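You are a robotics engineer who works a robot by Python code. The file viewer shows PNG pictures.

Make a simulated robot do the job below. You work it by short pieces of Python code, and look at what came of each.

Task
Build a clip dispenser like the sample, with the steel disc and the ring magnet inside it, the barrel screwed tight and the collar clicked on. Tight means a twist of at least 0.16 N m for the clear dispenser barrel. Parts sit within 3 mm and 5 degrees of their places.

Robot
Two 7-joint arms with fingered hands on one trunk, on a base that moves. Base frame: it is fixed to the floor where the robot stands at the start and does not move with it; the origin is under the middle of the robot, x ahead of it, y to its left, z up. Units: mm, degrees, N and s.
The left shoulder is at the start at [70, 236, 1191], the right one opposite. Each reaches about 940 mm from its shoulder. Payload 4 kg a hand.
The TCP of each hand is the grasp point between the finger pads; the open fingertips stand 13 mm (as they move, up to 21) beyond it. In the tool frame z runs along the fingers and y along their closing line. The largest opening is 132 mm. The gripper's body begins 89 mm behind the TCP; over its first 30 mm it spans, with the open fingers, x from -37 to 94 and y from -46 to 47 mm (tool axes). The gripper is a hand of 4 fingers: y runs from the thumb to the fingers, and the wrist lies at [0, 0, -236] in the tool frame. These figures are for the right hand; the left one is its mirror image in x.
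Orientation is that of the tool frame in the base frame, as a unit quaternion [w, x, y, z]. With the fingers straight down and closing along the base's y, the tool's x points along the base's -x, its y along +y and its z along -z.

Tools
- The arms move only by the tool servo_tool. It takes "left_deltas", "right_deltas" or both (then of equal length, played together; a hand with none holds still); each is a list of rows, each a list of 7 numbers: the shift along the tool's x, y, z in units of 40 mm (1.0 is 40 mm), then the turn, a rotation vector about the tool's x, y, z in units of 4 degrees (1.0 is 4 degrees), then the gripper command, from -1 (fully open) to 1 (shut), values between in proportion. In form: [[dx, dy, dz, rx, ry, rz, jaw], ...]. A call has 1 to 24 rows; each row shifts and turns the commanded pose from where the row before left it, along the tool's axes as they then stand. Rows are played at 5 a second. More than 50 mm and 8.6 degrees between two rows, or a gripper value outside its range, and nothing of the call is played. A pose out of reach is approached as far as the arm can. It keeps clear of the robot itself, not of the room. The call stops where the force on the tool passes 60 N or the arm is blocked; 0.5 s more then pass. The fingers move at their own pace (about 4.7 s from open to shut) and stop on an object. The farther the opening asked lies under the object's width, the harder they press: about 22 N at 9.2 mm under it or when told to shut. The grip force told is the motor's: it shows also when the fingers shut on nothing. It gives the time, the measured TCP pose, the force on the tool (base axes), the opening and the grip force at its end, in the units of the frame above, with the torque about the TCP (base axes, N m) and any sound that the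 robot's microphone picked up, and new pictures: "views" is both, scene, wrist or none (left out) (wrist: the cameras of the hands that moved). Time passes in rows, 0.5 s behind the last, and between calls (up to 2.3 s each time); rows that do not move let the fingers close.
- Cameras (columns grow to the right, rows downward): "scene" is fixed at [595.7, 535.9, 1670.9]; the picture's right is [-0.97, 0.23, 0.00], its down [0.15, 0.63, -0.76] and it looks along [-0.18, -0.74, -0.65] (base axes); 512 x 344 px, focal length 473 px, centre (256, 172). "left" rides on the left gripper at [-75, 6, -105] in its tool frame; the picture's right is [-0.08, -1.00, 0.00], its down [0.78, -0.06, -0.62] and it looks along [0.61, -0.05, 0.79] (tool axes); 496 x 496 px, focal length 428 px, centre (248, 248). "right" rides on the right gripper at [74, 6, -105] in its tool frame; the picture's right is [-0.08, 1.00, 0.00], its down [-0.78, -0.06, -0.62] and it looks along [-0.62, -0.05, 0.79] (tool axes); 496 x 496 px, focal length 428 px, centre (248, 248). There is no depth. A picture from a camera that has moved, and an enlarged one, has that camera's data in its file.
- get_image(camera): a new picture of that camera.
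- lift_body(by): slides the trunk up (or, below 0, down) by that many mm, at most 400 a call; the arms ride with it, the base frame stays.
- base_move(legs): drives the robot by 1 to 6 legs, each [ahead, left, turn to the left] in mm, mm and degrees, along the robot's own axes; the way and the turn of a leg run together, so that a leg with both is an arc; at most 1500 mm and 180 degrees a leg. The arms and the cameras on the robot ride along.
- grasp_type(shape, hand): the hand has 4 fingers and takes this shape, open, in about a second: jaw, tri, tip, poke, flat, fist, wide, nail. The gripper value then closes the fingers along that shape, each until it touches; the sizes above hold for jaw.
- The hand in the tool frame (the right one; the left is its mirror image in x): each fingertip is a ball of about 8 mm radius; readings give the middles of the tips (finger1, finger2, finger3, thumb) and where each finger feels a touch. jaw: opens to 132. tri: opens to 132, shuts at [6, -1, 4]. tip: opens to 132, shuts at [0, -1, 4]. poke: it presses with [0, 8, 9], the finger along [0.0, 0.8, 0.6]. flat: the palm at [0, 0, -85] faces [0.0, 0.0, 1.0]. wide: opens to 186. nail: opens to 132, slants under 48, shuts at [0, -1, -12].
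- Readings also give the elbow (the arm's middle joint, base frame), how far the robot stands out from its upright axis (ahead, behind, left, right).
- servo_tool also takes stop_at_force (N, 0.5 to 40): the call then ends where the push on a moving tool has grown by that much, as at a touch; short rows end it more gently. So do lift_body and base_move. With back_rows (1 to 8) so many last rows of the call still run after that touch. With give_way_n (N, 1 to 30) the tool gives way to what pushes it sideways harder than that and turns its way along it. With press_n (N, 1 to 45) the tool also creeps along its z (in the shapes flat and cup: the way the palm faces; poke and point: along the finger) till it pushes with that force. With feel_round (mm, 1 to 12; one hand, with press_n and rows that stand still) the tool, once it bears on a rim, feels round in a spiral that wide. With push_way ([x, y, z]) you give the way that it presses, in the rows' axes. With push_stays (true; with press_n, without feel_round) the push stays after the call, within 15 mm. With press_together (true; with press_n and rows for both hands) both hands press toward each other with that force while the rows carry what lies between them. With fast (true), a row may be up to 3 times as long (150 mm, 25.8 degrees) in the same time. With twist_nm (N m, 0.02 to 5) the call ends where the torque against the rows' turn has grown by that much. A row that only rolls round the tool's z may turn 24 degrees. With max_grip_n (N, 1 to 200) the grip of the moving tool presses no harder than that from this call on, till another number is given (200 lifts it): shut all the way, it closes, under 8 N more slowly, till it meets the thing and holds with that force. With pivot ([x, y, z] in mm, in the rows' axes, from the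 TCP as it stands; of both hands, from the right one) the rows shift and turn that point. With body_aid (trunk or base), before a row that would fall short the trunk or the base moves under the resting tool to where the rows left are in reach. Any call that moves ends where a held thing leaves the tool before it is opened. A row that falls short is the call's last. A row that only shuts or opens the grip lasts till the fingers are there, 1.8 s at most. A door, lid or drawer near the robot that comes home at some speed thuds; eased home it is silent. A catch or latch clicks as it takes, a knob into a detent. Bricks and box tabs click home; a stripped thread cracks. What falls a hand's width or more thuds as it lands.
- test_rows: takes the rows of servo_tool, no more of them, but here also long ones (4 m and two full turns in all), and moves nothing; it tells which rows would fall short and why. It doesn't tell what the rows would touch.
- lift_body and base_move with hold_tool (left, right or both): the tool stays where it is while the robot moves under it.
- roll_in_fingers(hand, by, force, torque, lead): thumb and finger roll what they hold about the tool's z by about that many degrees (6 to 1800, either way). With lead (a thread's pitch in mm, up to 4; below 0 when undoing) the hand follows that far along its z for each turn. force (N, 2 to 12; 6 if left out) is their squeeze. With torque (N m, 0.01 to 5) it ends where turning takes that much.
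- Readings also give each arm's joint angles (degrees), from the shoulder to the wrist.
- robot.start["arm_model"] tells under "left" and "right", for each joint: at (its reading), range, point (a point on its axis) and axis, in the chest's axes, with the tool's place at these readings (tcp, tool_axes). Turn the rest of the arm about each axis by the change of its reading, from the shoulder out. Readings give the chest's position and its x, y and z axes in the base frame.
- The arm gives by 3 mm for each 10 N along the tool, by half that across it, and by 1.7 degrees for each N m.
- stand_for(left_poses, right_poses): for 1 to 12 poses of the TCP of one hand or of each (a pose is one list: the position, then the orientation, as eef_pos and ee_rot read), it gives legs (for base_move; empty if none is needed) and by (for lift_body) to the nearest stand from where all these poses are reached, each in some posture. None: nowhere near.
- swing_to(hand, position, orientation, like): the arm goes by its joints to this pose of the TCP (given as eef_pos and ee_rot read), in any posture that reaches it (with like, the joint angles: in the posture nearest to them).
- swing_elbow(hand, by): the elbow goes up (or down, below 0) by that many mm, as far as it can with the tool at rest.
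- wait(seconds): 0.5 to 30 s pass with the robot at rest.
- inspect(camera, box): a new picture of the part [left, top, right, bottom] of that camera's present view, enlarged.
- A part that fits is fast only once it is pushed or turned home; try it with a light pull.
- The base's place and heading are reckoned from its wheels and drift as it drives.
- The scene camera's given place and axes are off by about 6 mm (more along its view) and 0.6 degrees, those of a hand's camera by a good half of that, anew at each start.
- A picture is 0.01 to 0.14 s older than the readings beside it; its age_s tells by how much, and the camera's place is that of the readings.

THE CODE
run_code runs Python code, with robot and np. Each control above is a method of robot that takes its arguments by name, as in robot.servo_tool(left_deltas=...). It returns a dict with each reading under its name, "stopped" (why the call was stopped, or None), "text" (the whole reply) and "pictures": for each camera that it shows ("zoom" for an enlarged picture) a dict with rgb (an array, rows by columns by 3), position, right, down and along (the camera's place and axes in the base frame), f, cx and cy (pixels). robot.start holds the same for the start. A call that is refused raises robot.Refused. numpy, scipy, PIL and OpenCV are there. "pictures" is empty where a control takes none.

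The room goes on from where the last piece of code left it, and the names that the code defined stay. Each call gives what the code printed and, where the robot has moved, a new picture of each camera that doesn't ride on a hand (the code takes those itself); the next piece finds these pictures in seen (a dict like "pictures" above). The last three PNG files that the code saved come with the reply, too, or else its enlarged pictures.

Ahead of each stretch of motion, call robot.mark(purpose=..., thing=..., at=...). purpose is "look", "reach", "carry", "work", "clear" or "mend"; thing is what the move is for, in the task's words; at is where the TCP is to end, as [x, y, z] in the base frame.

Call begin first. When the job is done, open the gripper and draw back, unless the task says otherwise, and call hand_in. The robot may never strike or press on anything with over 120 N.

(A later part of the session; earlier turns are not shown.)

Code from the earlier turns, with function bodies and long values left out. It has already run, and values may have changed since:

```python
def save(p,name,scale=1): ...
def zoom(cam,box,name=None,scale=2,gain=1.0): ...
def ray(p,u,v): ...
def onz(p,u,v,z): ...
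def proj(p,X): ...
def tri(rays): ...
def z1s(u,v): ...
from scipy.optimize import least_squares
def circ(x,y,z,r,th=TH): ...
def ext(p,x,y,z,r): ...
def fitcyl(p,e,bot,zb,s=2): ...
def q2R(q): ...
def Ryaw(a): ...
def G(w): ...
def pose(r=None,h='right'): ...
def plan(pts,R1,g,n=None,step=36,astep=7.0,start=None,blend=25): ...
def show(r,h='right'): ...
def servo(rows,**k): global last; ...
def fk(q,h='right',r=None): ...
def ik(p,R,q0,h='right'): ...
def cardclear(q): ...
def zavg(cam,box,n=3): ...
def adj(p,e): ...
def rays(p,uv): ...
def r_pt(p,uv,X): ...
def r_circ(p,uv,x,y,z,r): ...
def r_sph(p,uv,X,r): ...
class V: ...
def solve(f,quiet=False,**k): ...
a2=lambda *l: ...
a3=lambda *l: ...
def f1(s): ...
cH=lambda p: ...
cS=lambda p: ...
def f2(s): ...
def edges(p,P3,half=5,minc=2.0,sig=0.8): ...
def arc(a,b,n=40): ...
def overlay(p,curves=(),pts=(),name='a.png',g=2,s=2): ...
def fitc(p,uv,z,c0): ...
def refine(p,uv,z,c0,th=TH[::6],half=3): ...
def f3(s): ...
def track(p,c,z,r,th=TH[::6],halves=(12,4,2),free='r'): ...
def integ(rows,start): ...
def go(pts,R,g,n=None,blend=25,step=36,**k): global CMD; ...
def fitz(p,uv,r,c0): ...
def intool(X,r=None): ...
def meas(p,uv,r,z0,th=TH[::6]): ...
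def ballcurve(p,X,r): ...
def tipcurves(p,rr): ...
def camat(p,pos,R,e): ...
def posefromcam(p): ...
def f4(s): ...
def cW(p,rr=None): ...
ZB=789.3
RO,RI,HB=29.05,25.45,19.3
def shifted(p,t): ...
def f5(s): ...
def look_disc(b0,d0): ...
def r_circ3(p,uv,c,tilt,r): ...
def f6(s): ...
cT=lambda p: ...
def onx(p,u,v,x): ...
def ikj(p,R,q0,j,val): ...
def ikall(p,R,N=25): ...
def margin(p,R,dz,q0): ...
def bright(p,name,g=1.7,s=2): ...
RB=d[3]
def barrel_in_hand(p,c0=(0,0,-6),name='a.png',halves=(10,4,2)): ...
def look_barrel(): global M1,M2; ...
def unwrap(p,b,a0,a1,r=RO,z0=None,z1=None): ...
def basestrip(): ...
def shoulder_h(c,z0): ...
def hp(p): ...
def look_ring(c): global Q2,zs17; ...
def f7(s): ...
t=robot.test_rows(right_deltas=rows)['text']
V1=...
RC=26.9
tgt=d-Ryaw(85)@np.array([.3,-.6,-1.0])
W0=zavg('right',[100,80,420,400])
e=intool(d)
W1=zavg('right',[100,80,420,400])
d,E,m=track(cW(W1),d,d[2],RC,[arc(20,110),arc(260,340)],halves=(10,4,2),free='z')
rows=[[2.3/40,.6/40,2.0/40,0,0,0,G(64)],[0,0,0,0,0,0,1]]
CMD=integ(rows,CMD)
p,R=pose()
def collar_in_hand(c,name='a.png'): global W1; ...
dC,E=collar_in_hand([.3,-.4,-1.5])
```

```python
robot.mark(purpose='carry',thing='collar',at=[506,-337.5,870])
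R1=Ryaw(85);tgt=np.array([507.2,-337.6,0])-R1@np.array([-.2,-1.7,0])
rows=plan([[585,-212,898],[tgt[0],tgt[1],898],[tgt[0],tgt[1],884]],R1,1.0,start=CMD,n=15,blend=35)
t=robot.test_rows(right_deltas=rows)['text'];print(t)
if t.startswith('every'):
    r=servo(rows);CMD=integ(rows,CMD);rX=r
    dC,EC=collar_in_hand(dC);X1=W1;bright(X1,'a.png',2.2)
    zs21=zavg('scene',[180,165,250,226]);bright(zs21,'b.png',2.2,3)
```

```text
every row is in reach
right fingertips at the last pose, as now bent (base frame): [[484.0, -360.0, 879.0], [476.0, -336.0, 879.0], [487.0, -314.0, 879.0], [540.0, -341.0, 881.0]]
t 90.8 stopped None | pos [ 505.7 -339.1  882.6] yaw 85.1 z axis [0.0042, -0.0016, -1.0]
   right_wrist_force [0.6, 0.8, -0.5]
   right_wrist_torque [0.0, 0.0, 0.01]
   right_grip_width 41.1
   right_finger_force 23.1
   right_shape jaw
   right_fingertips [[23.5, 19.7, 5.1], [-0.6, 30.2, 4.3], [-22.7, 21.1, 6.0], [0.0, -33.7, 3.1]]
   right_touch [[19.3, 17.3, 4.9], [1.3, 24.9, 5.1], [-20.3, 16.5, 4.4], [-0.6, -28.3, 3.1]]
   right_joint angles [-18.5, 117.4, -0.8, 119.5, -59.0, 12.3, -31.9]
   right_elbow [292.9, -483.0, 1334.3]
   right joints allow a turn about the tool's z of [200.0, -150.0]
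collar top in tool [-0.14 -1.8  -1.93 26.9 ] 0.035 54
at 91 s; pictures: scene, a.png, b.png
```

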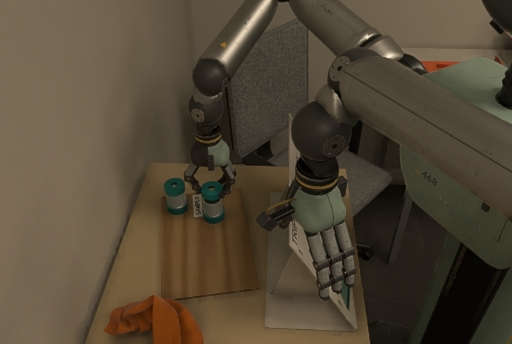

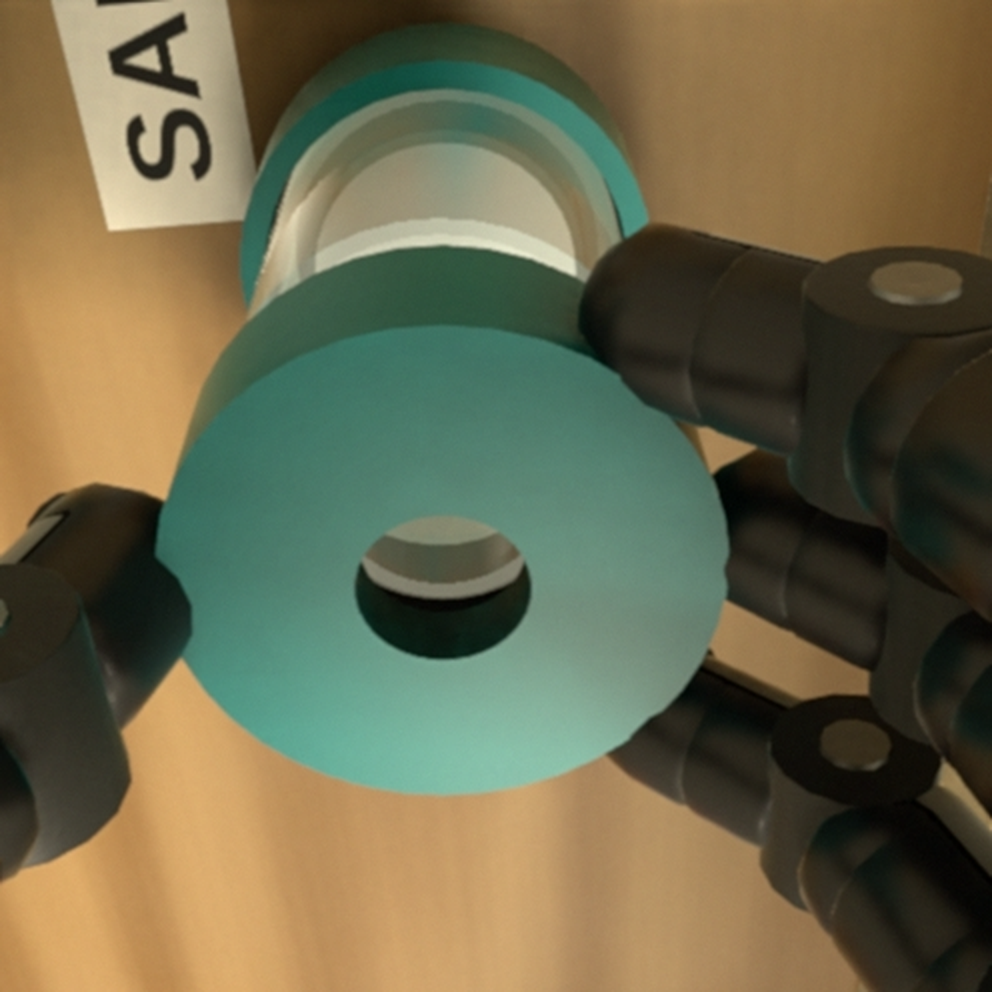

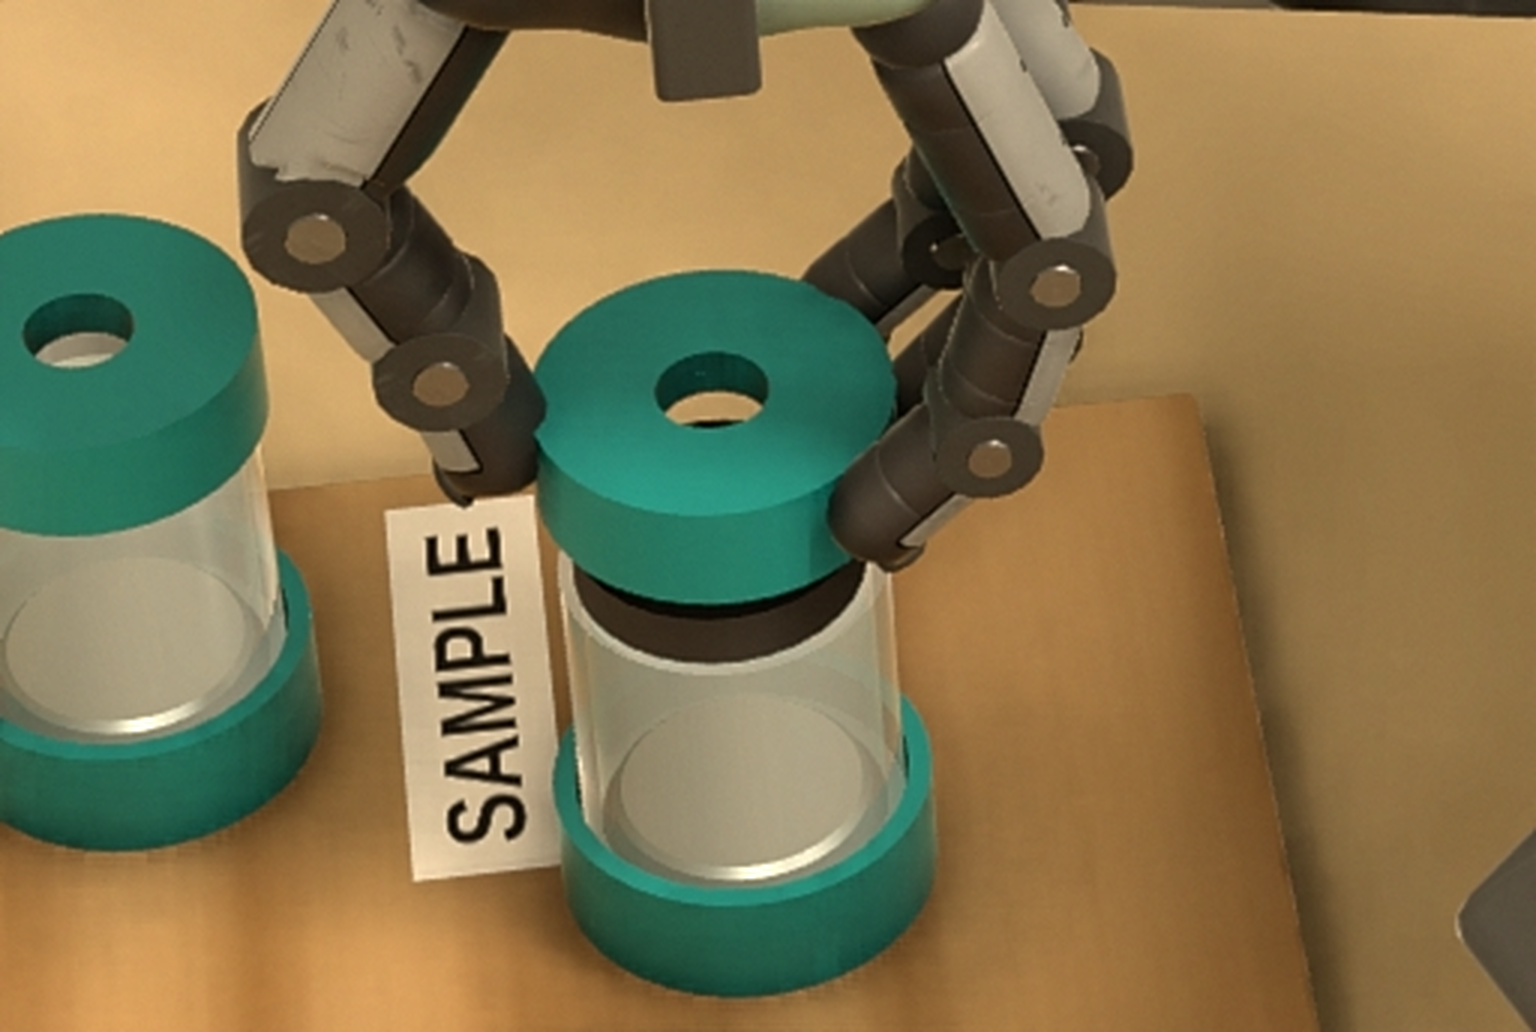

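```python
def f8(s):
    h=cW(X1,rX);c=shifted(cS(zs21),s['t']);b=s['b'];d=s['d']
    return [s['t']/2,r_circ(h,a2(442,217,330,246,560,246),*b,RB)/.2,r_circ(h,a2(240,265,445,61,647,222),b[0],b[1],b[2]-44.2,RO)/.3,
      r_circ(h,EC,*d,RC)/.4,r_circ(h,a2(442,246),d[0],d[1],d[2]-17,RC)/.3,
      r_circ(c,a3(559,570,720,675),*b,RB)/.25,r_circ(c,a3(740,997),b[0],b[1],b[2]-63.5,RO)/.4,r_circ(c,a3(554,785,936,765,740,905),b[0],b[1],b[2]-44.2,RO)/.4,
      r_circ(c,a3(718,269,705,515),*d,RC)/.25,r_pt(c,a3(711.5,390.5),d)/.25,r_circ(c,a3(712,605),d[0],d[1],d[2]-17,RC)/.3]
S8=solve(f8,t=np.zeros(3),b=[507,-338,853],d=[507,-339,885]);off=S8['b']-S8['d'];print('neck-collar',off)
if np.hypot(*off[:2])<3:
    P=CMD[0]+[off[0],off[1],0]
    rows=plan([P+[0,0,-2]],None,1,n=1,start=CMD);mid=integ(rows,CMD)
    rows+=plan([P+[0,0,-16]],None,1,n=9,start=mid)
    r=servo(rows,stop_at_force=3);CMD=[np.r_[P[:2],pose()[0][2]],CMD[1]] if r['stopped'] else integ(rows,CMD)
    dC,EC=collar_in_hand(dC)
    zs22=zavg('scene',[160,170,236,226]);bright(zs22,'b.png',2.2,3)
def collar_h(c,b0,z0):
    c=cS(c);b,E,m=track(c,b0,ZB,RO,arc(25,150),halves=(8,4,2),free=None);out=[]
    for z in (ZB+z0,ZB+z0-17):
        for h in (8,3,2):
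            E=edges(c,circ(b[0],b[1],z,RC,arc(55,105,30)),h);z=least_squares(lambda v:r_circ(c,E,b[0],b[1],v[0],RC),[z],loss='cauchy',f_scale=.3).x[0]
        out.append(round(float(z-ZB),2))
    return b[:2],out
print('mine',collar_h(zs22,[508.2,-337],84),'sample',collar_h(zs22,[596.4,-390.7],82))
```

```text
t [ 0.04 -0.37 -0.95] +- [0.27 1.5  1.39]
b [ 507.97 -338.15  851.2 ] +- [0.21 0.17 0.42]
d [ 507.59 -339.03  884.42] +- [0.15 0.21 0.27]
rms 0.47934265585725516 max 3.029808181012328
neck-collar [  0.38   0.88 -33.22]
t 93.4 stopped stopped in row 10 (right hand): the force on the tool changed by as much as was asked; the commanded pose now lies on the row's line, as far along as the tool got | pos [ 506.1 -337.7  870.3] yaw 85.1 z axis [-0.0001, -0.0028, -1.0]
   right_wrist_force [-0.1, -0.8, -1.3]
   right_wrist_torque [-0.03, 0.08, 0.01]
   right_grip_width 40.8
   right_finger_force 22.1
   right_shape jaw
   right_fingertips [[23.5, 19.7, 5.1], [-0.6, 30.2, 4.3], [-22.7, 21.1, 6.0], [0.0, -33.7, 3.1]]
   right_touch [[18.4, 16.7, 4.9], [0.7, 25.6, 4.7], [-19.6, 16.1, 5.5], [-0.3, -28.1, 3.0]]
   right_joint angles [-21.9, 117.2, 0.4, 118.8, -57.6, 11.0, -31.8]
   right_elbow [300.1, -480.1, 1328.1]
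   right joints allow a turn about the tool's z of [200.0, -150.0]
   heard snap
   stopped in row 10 (right hand) the force on the tool changed by as much as was asked; the commanded pose now lies on the row's line, as far along as the tool got
collar top in tool [ 0.05 -1.63 -2.02 26.9 ] 0.029 54
mine (array([ 508.57, -336.65]), [82.14, 13.55]) sample (array([ 596.91, -390.44]), [82.23, 64.82])
at 93 s; pictures: scene, a.png, b.png
```

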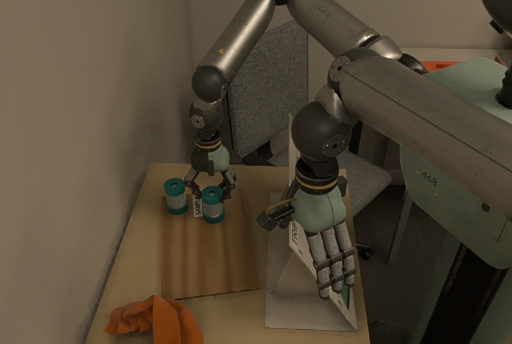

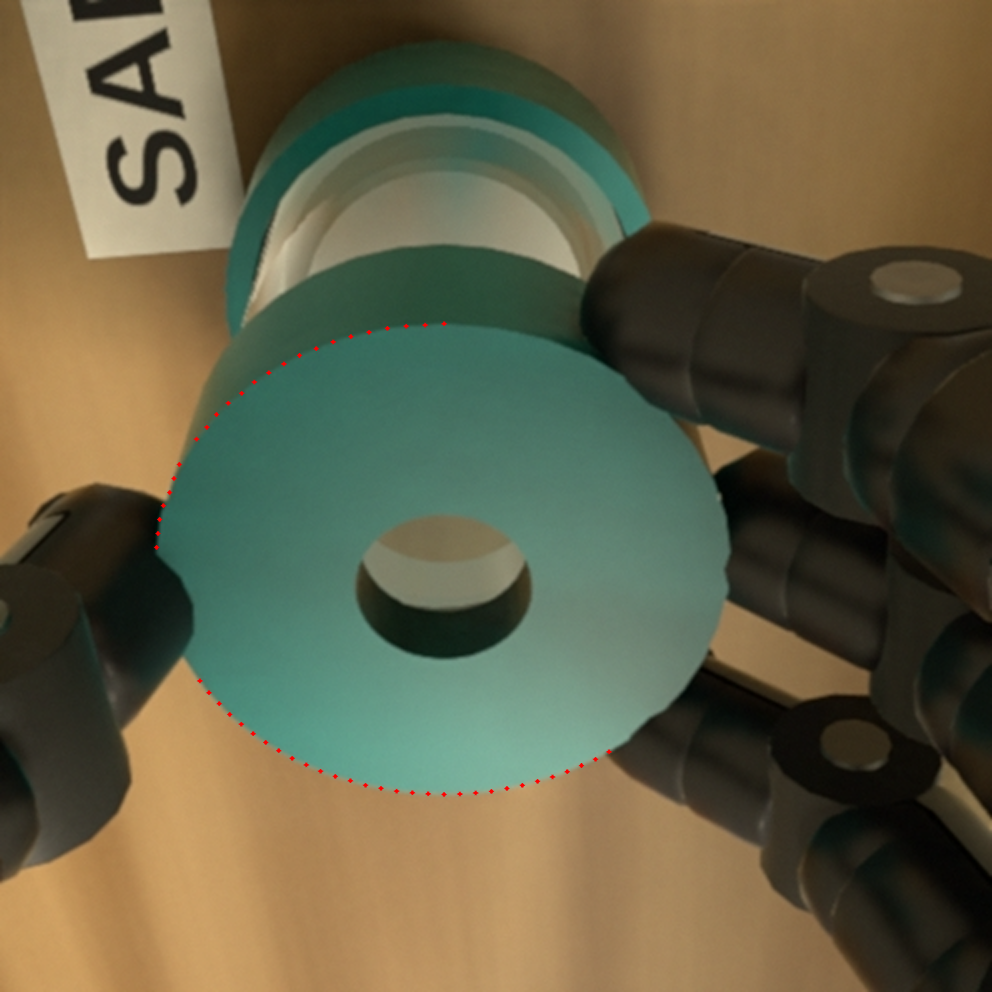

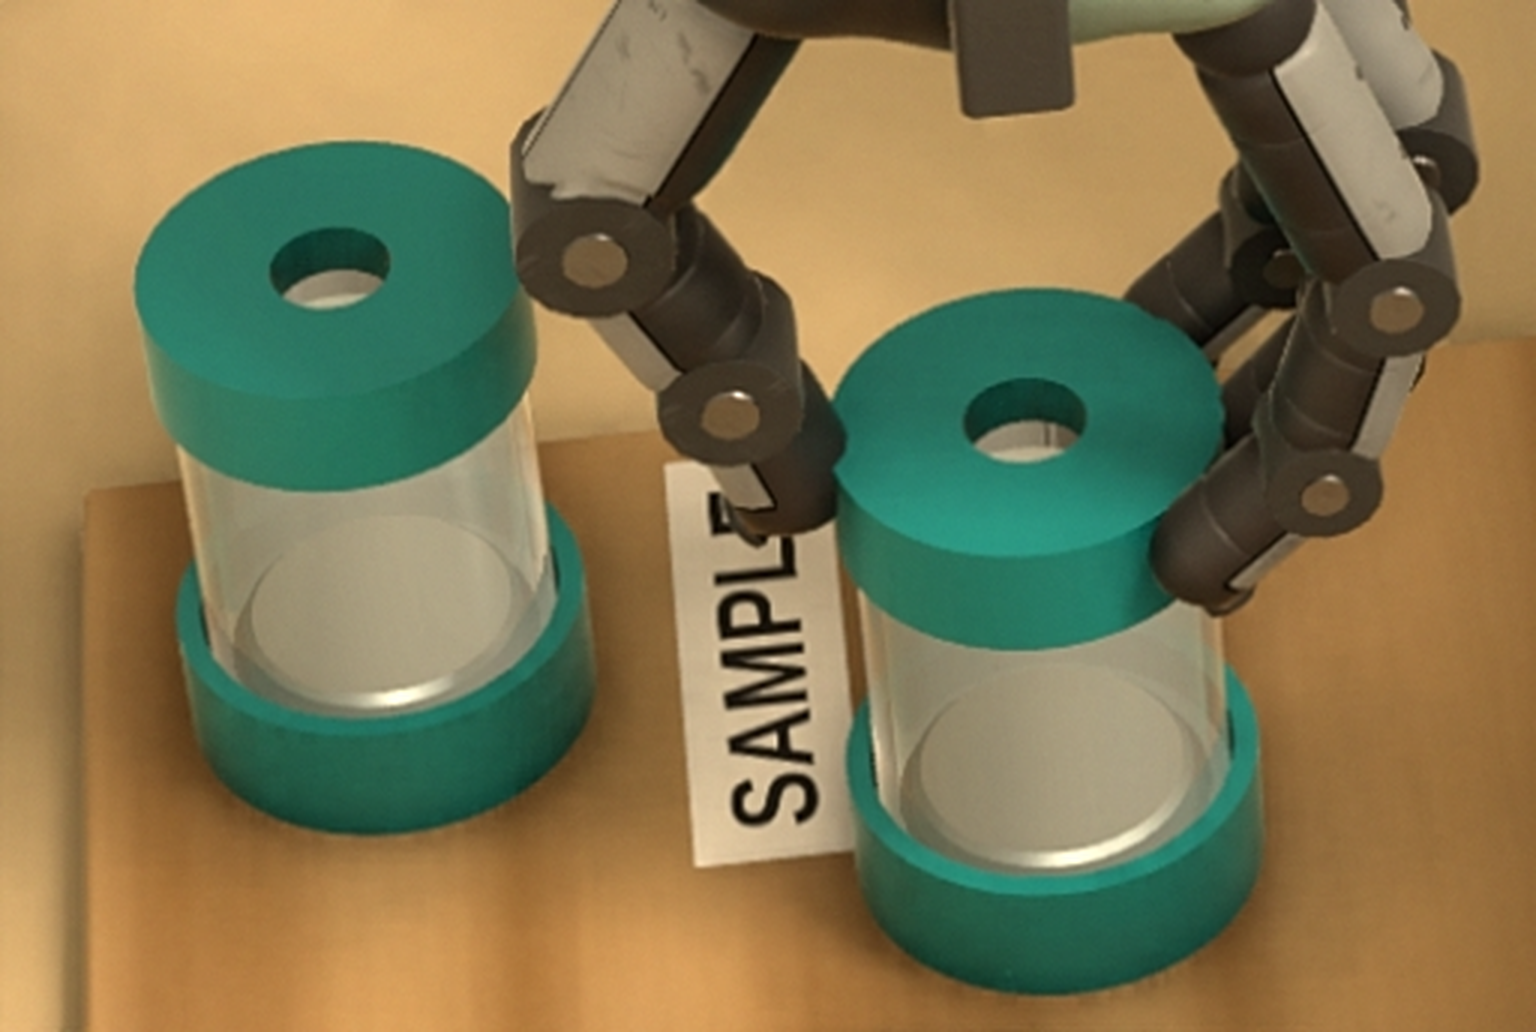

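```python
robot.mark(purpose='work',thing='collar',at=[506,-337.7,875])
r=servo([[0,0,0,0,0,0,1]]*3,press_n=10)
r=servo([[0,0,-2.5/40,0,0,0,1]]*3+[[0,0,0,0,0,0,1]]*2)
dC,EC=collar_in_hand(dC)
zs23=zavg('scene',[160,170,236,226]);bright(zs23,'b.png',2.2,3)
```

```text
t 94.2 stopped None | pos [ 507.  -337.6  868. ] yaw 85.1 z axis [0.0014, -0.0015, -1.0]
   left_mean force [0.14, -0.11, -0.11]
   right_wrist_force [-1.9, -2.1, 10.5]
   right_mean force [-1.83, -1.95, 7.33]
   right_wrist_torque [0.0, 0.1, -0.01]
   right_grip_width 40.8
   right_finger_force 21.8
   right_shape jaw
   right_fingertips [[23.5, 19.7, 5.1], [-0.6, 30.2, 4.3], [-22.7, 21.1, 6.0], [0.0, -33.7, 3.1]]
   right_touch [[19.2, 17.4, 4.8], [0.8, 24.3, 5.8], [-19.8, 16.6, 5.3], [-1.0, -27.8, 3.4]]
   right_joint angles [-22.6, 117.2, 0.7, 118.5, -57.3, 10.8, -31.9]
   right_elbow [299.9, -481.2, 1326.6]
   right joints allow a turn about the tool's z of [200.0, -150.0]
t 95.3 stopped None | pos [ 504.9 -337.5  870.1] yaw 85.1 z axis [0.0042, -0.0016, -1.0]
   left_mean force [0.12, 0.31, 0.24]
   right_wrist_force [-0.5, 0.0, -1.6]
   right_mean force [-0.02, 0.57, -2.26]
   right_wrist_torque [0.0, 0.01, 0.0]
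   right_grip_width 40.8
   right_finger_force 21.8
   right_shape jaw
   right_fingertips [[23.5, 19.7, 5.1], [-0.6, 30.2, 4.3], [-22.7, 21.1, 6.0], [0.0, -33.7, 3.1]]
   right_touch [[18.9, 17.3, 5.2], [1.7, 25.3, 4.3], [-19.7, 16.2, 4.9], [-1.8, -27.7, 3.8]]
   right_joint angles [-21.3, 117.0, 0.0, 119.1, -57.7, 10.8, -31.8]
   right_elbow [297.1, -479.5, 1328.3]
   right joints allow a turn about the tool's z of [200.0, -150.0]
collar top in tool [ 0.3  -1.6  -2.46 26.9 ] 0.051 54
at 95 s; pictures: scene, a.png, b.png
```

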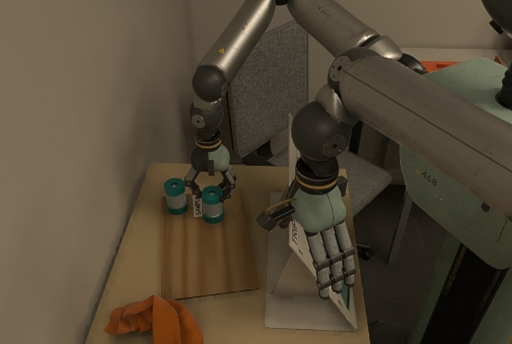

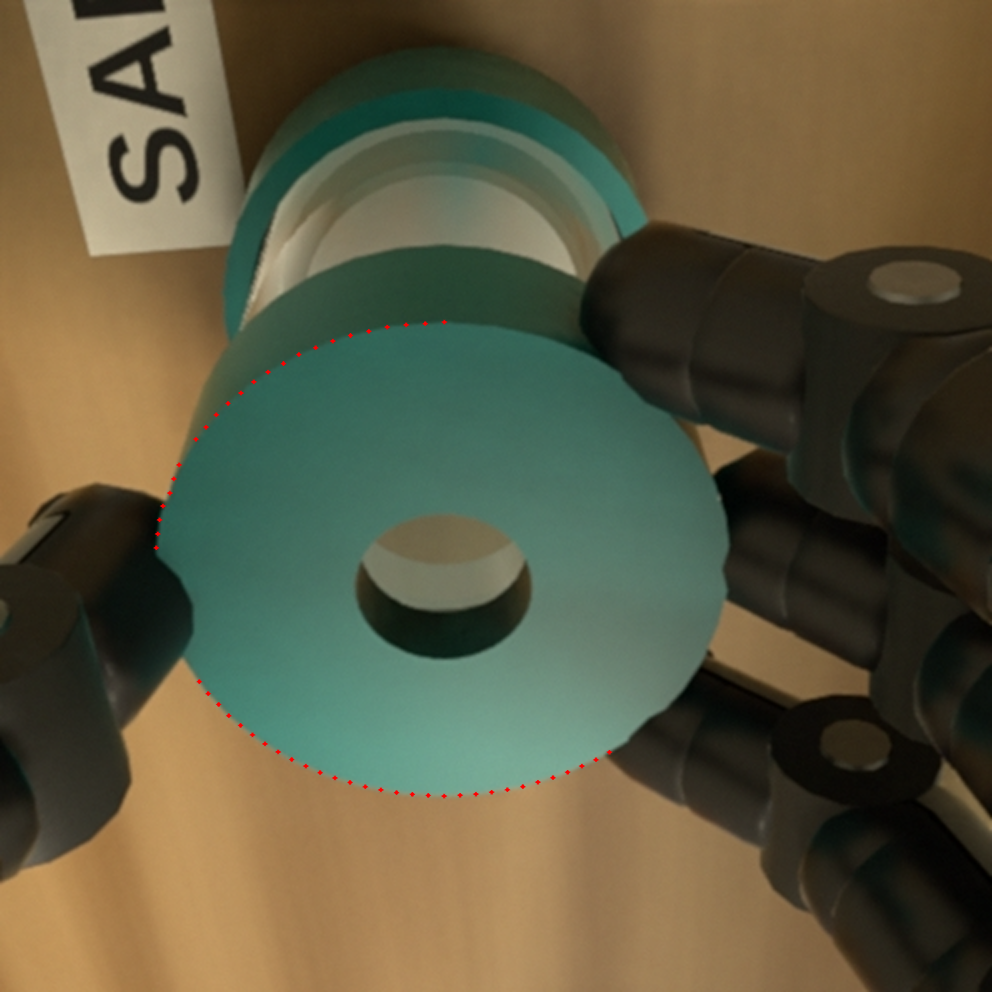

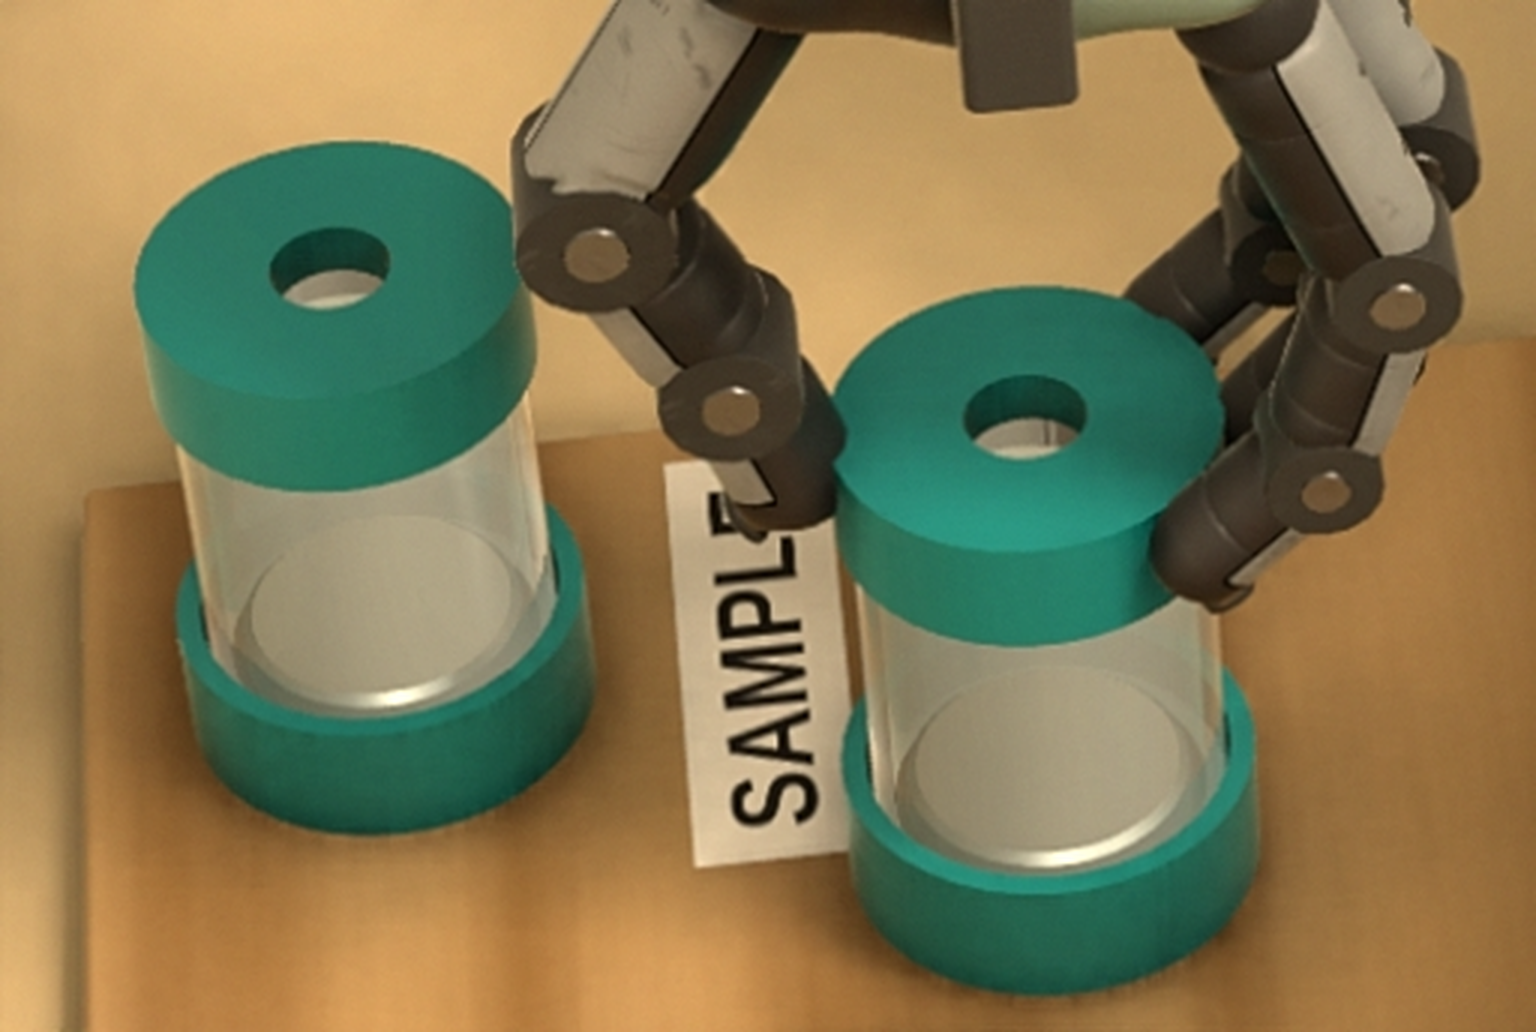

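```python
r=servo([[0,0,1.2/40,0,0,0,1]]*3,stop_at_force=2.5)
robot.mark(purpose='clear',thing='clip dispenser',at=[500,-370,975])
r=servo([[0,0,0,0,0,0,G(66)]]);CMD=list(pose())
rows=plan([CMD[0]+[0,0,60],[500,-370,975]],None,G(110),start=CMD,n=8,blend=25)
t=robot.test_rows(right_deltas=rows)['text'];print(t)
if t.startswith('every'): r=servo(rows)
zs24=zavg('scene',[160,170,236,226]);bright(zs24,'b.png',2.2,3)
print('mine',collar_h(zs24,[509,-336.5],82),'sample',collar_h(zs24,[596.4,-390.7],82))
Y=zavg('right',[0,0,496,496],1);bright(Y,'a.png',2)
```

```text
t 96.6 stopped stopped in row 3 (right hand): the force on the tool changed by as much as was asked; the commanded pose now lies on the row's line, as far along as the tool got | pos [ 506.1 -337.3  869.1] yaw 85.1 z axis [-0.0001, -0.0028, -1.0]
   right_wrist_force [-0.3, -0.9, 0.5]
   right_wrist_torque [-0.04, 0.07, -0.01]
   right_grip_width 40.8
   right_finger_force 22.4
   right_shape jaw
   right_fingertips [[23.5, 19.7, 5.1], [-0.6, 30.2, 4.3], [-22.7, 21.1, 6.0], [0.0, -33.7, 3.1]]
   right_touch [[19.2, 16.7, 5.0], [1.0, 26.2, 4.6], [-19.8, 16.5, 4.4], [-0.8, -28.0, 2.5]]
   right_joint angles [-22.0, 117.1, 0.4, 118.7, -57.5, 10.9, -31.8]
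   right_elbow [300.7, -482.8, 1323.2]
   right joints allow a turn about the tool's z of [200.0, -150.0]
   stopped in row 3 (right hand) the force on the tool changed by as much as was asked; the commanded pose now lies on the row's line, as far along as the tool got
t 98.3 stopped None | pos [ 505.8 -337.6  869. ] yaw 85.1 z axis [0.0028, -0.0001, -1.0]
   left_mean force [0.08, -0.25, 0.1]
   right_wrist_force [0.3, 1.1, -0.1]
   right_mean force [0.01, 0.18, 0.39]
   right_wrist_torque [-0.03, 0.0, -0.01]
   right_grip_width 67.0
   right_finger_force 0.1
   right_shape jaw
   right_fingertips [[23.0, 40.1, 5.0], [-0.9, 40.8, 5.8], [-22.8, 40.3, 5.5], [-0.5, -43.3, 2.9]]
   right_joint angles [-21.7, 117.0, 0.2, 118.9, -57.5, 10.7, -31.8]
   right_elbow [300.5, -483.5, 1324.8]
   right joints allow a turn about the tool's z of [200.0, -150.0]
every row is in reach
right fingertips at the last pose, as now bent (base frame): [[457.0, -389.0, 970.0], [459.0, -366.0, 970.0], [461.0, -343.0, 970.0], [544.0, -373.0, 973.0]]
t 100.2 stopped None | pos [ 500.8 -368.2  974.9] yaw 85.1 z axis [0.0028, -0.0001, -1.0]
   right_wrist_force [-0.7, -0.8, 0.1]
   right_wrist_torque [0.03, -0.03, -0.01]
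   right_grip_width 109.8
   right_finger_force 0.1
   right_shape jaw
   right_fingertips [[22.3, 63.3, 6.5], [0.1, 63.1, 3.9], [-23.2, 62.5, 6.0], [-0.1, -64.9, 3.7]]
   right_joint angles [0.0, 121.4, -7.4, 118.4, -67.7, 23.6, -38.1]
   right_elbow [241.2, -486.4, 1367.3]
   right joints allow a turn about the tool's z of [210.0, -140.0]
mine (array([ 509.36, -336.16]), [82.2, 64.79]) sample (array([ 596.94, -390.43]), [82.24, 64.83])
at 100 s; pictures: scene, b.png, a.png
```

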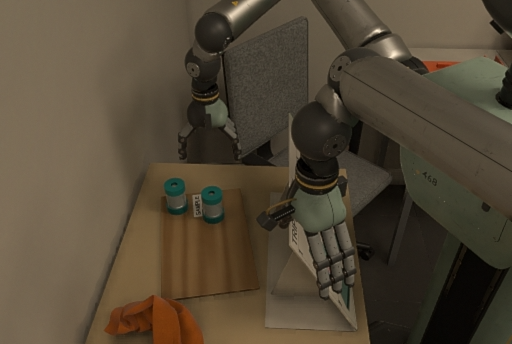

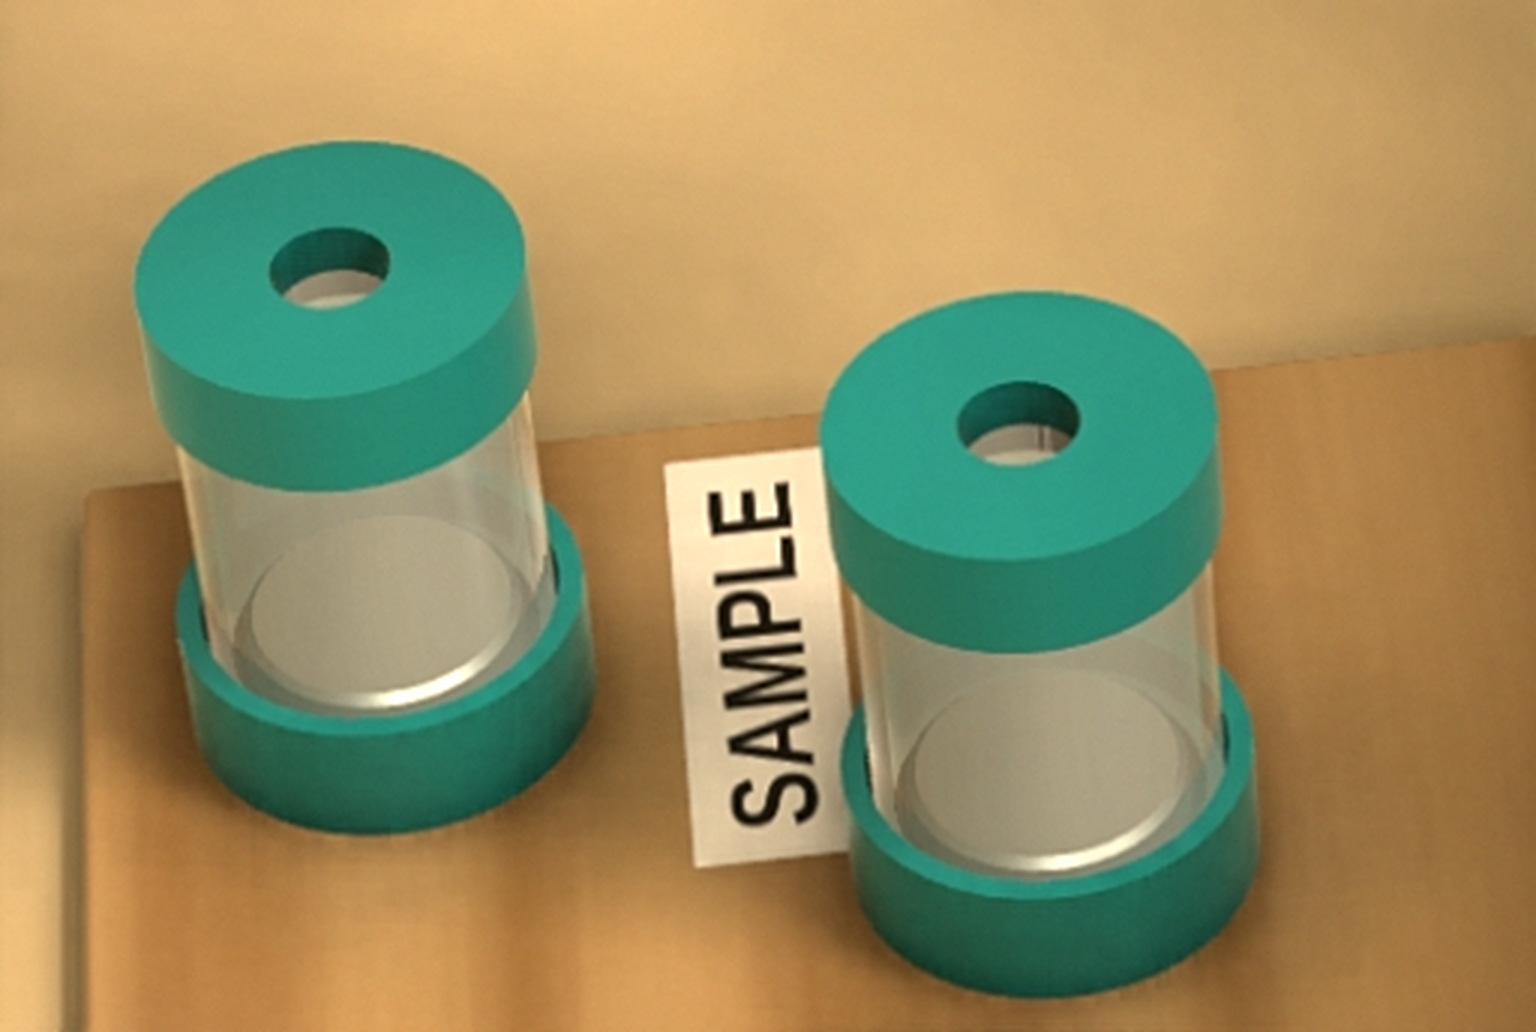

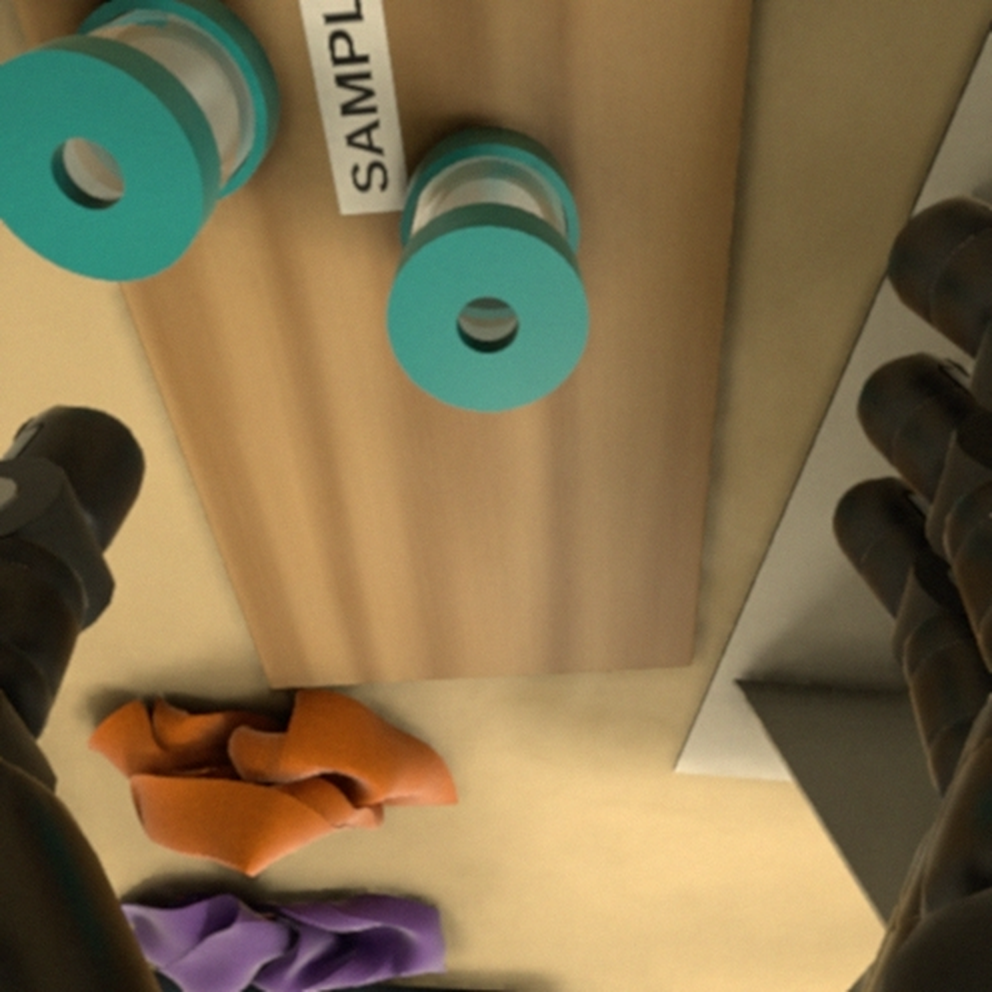

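Request:
hand_in()

```text
Handed in.
```

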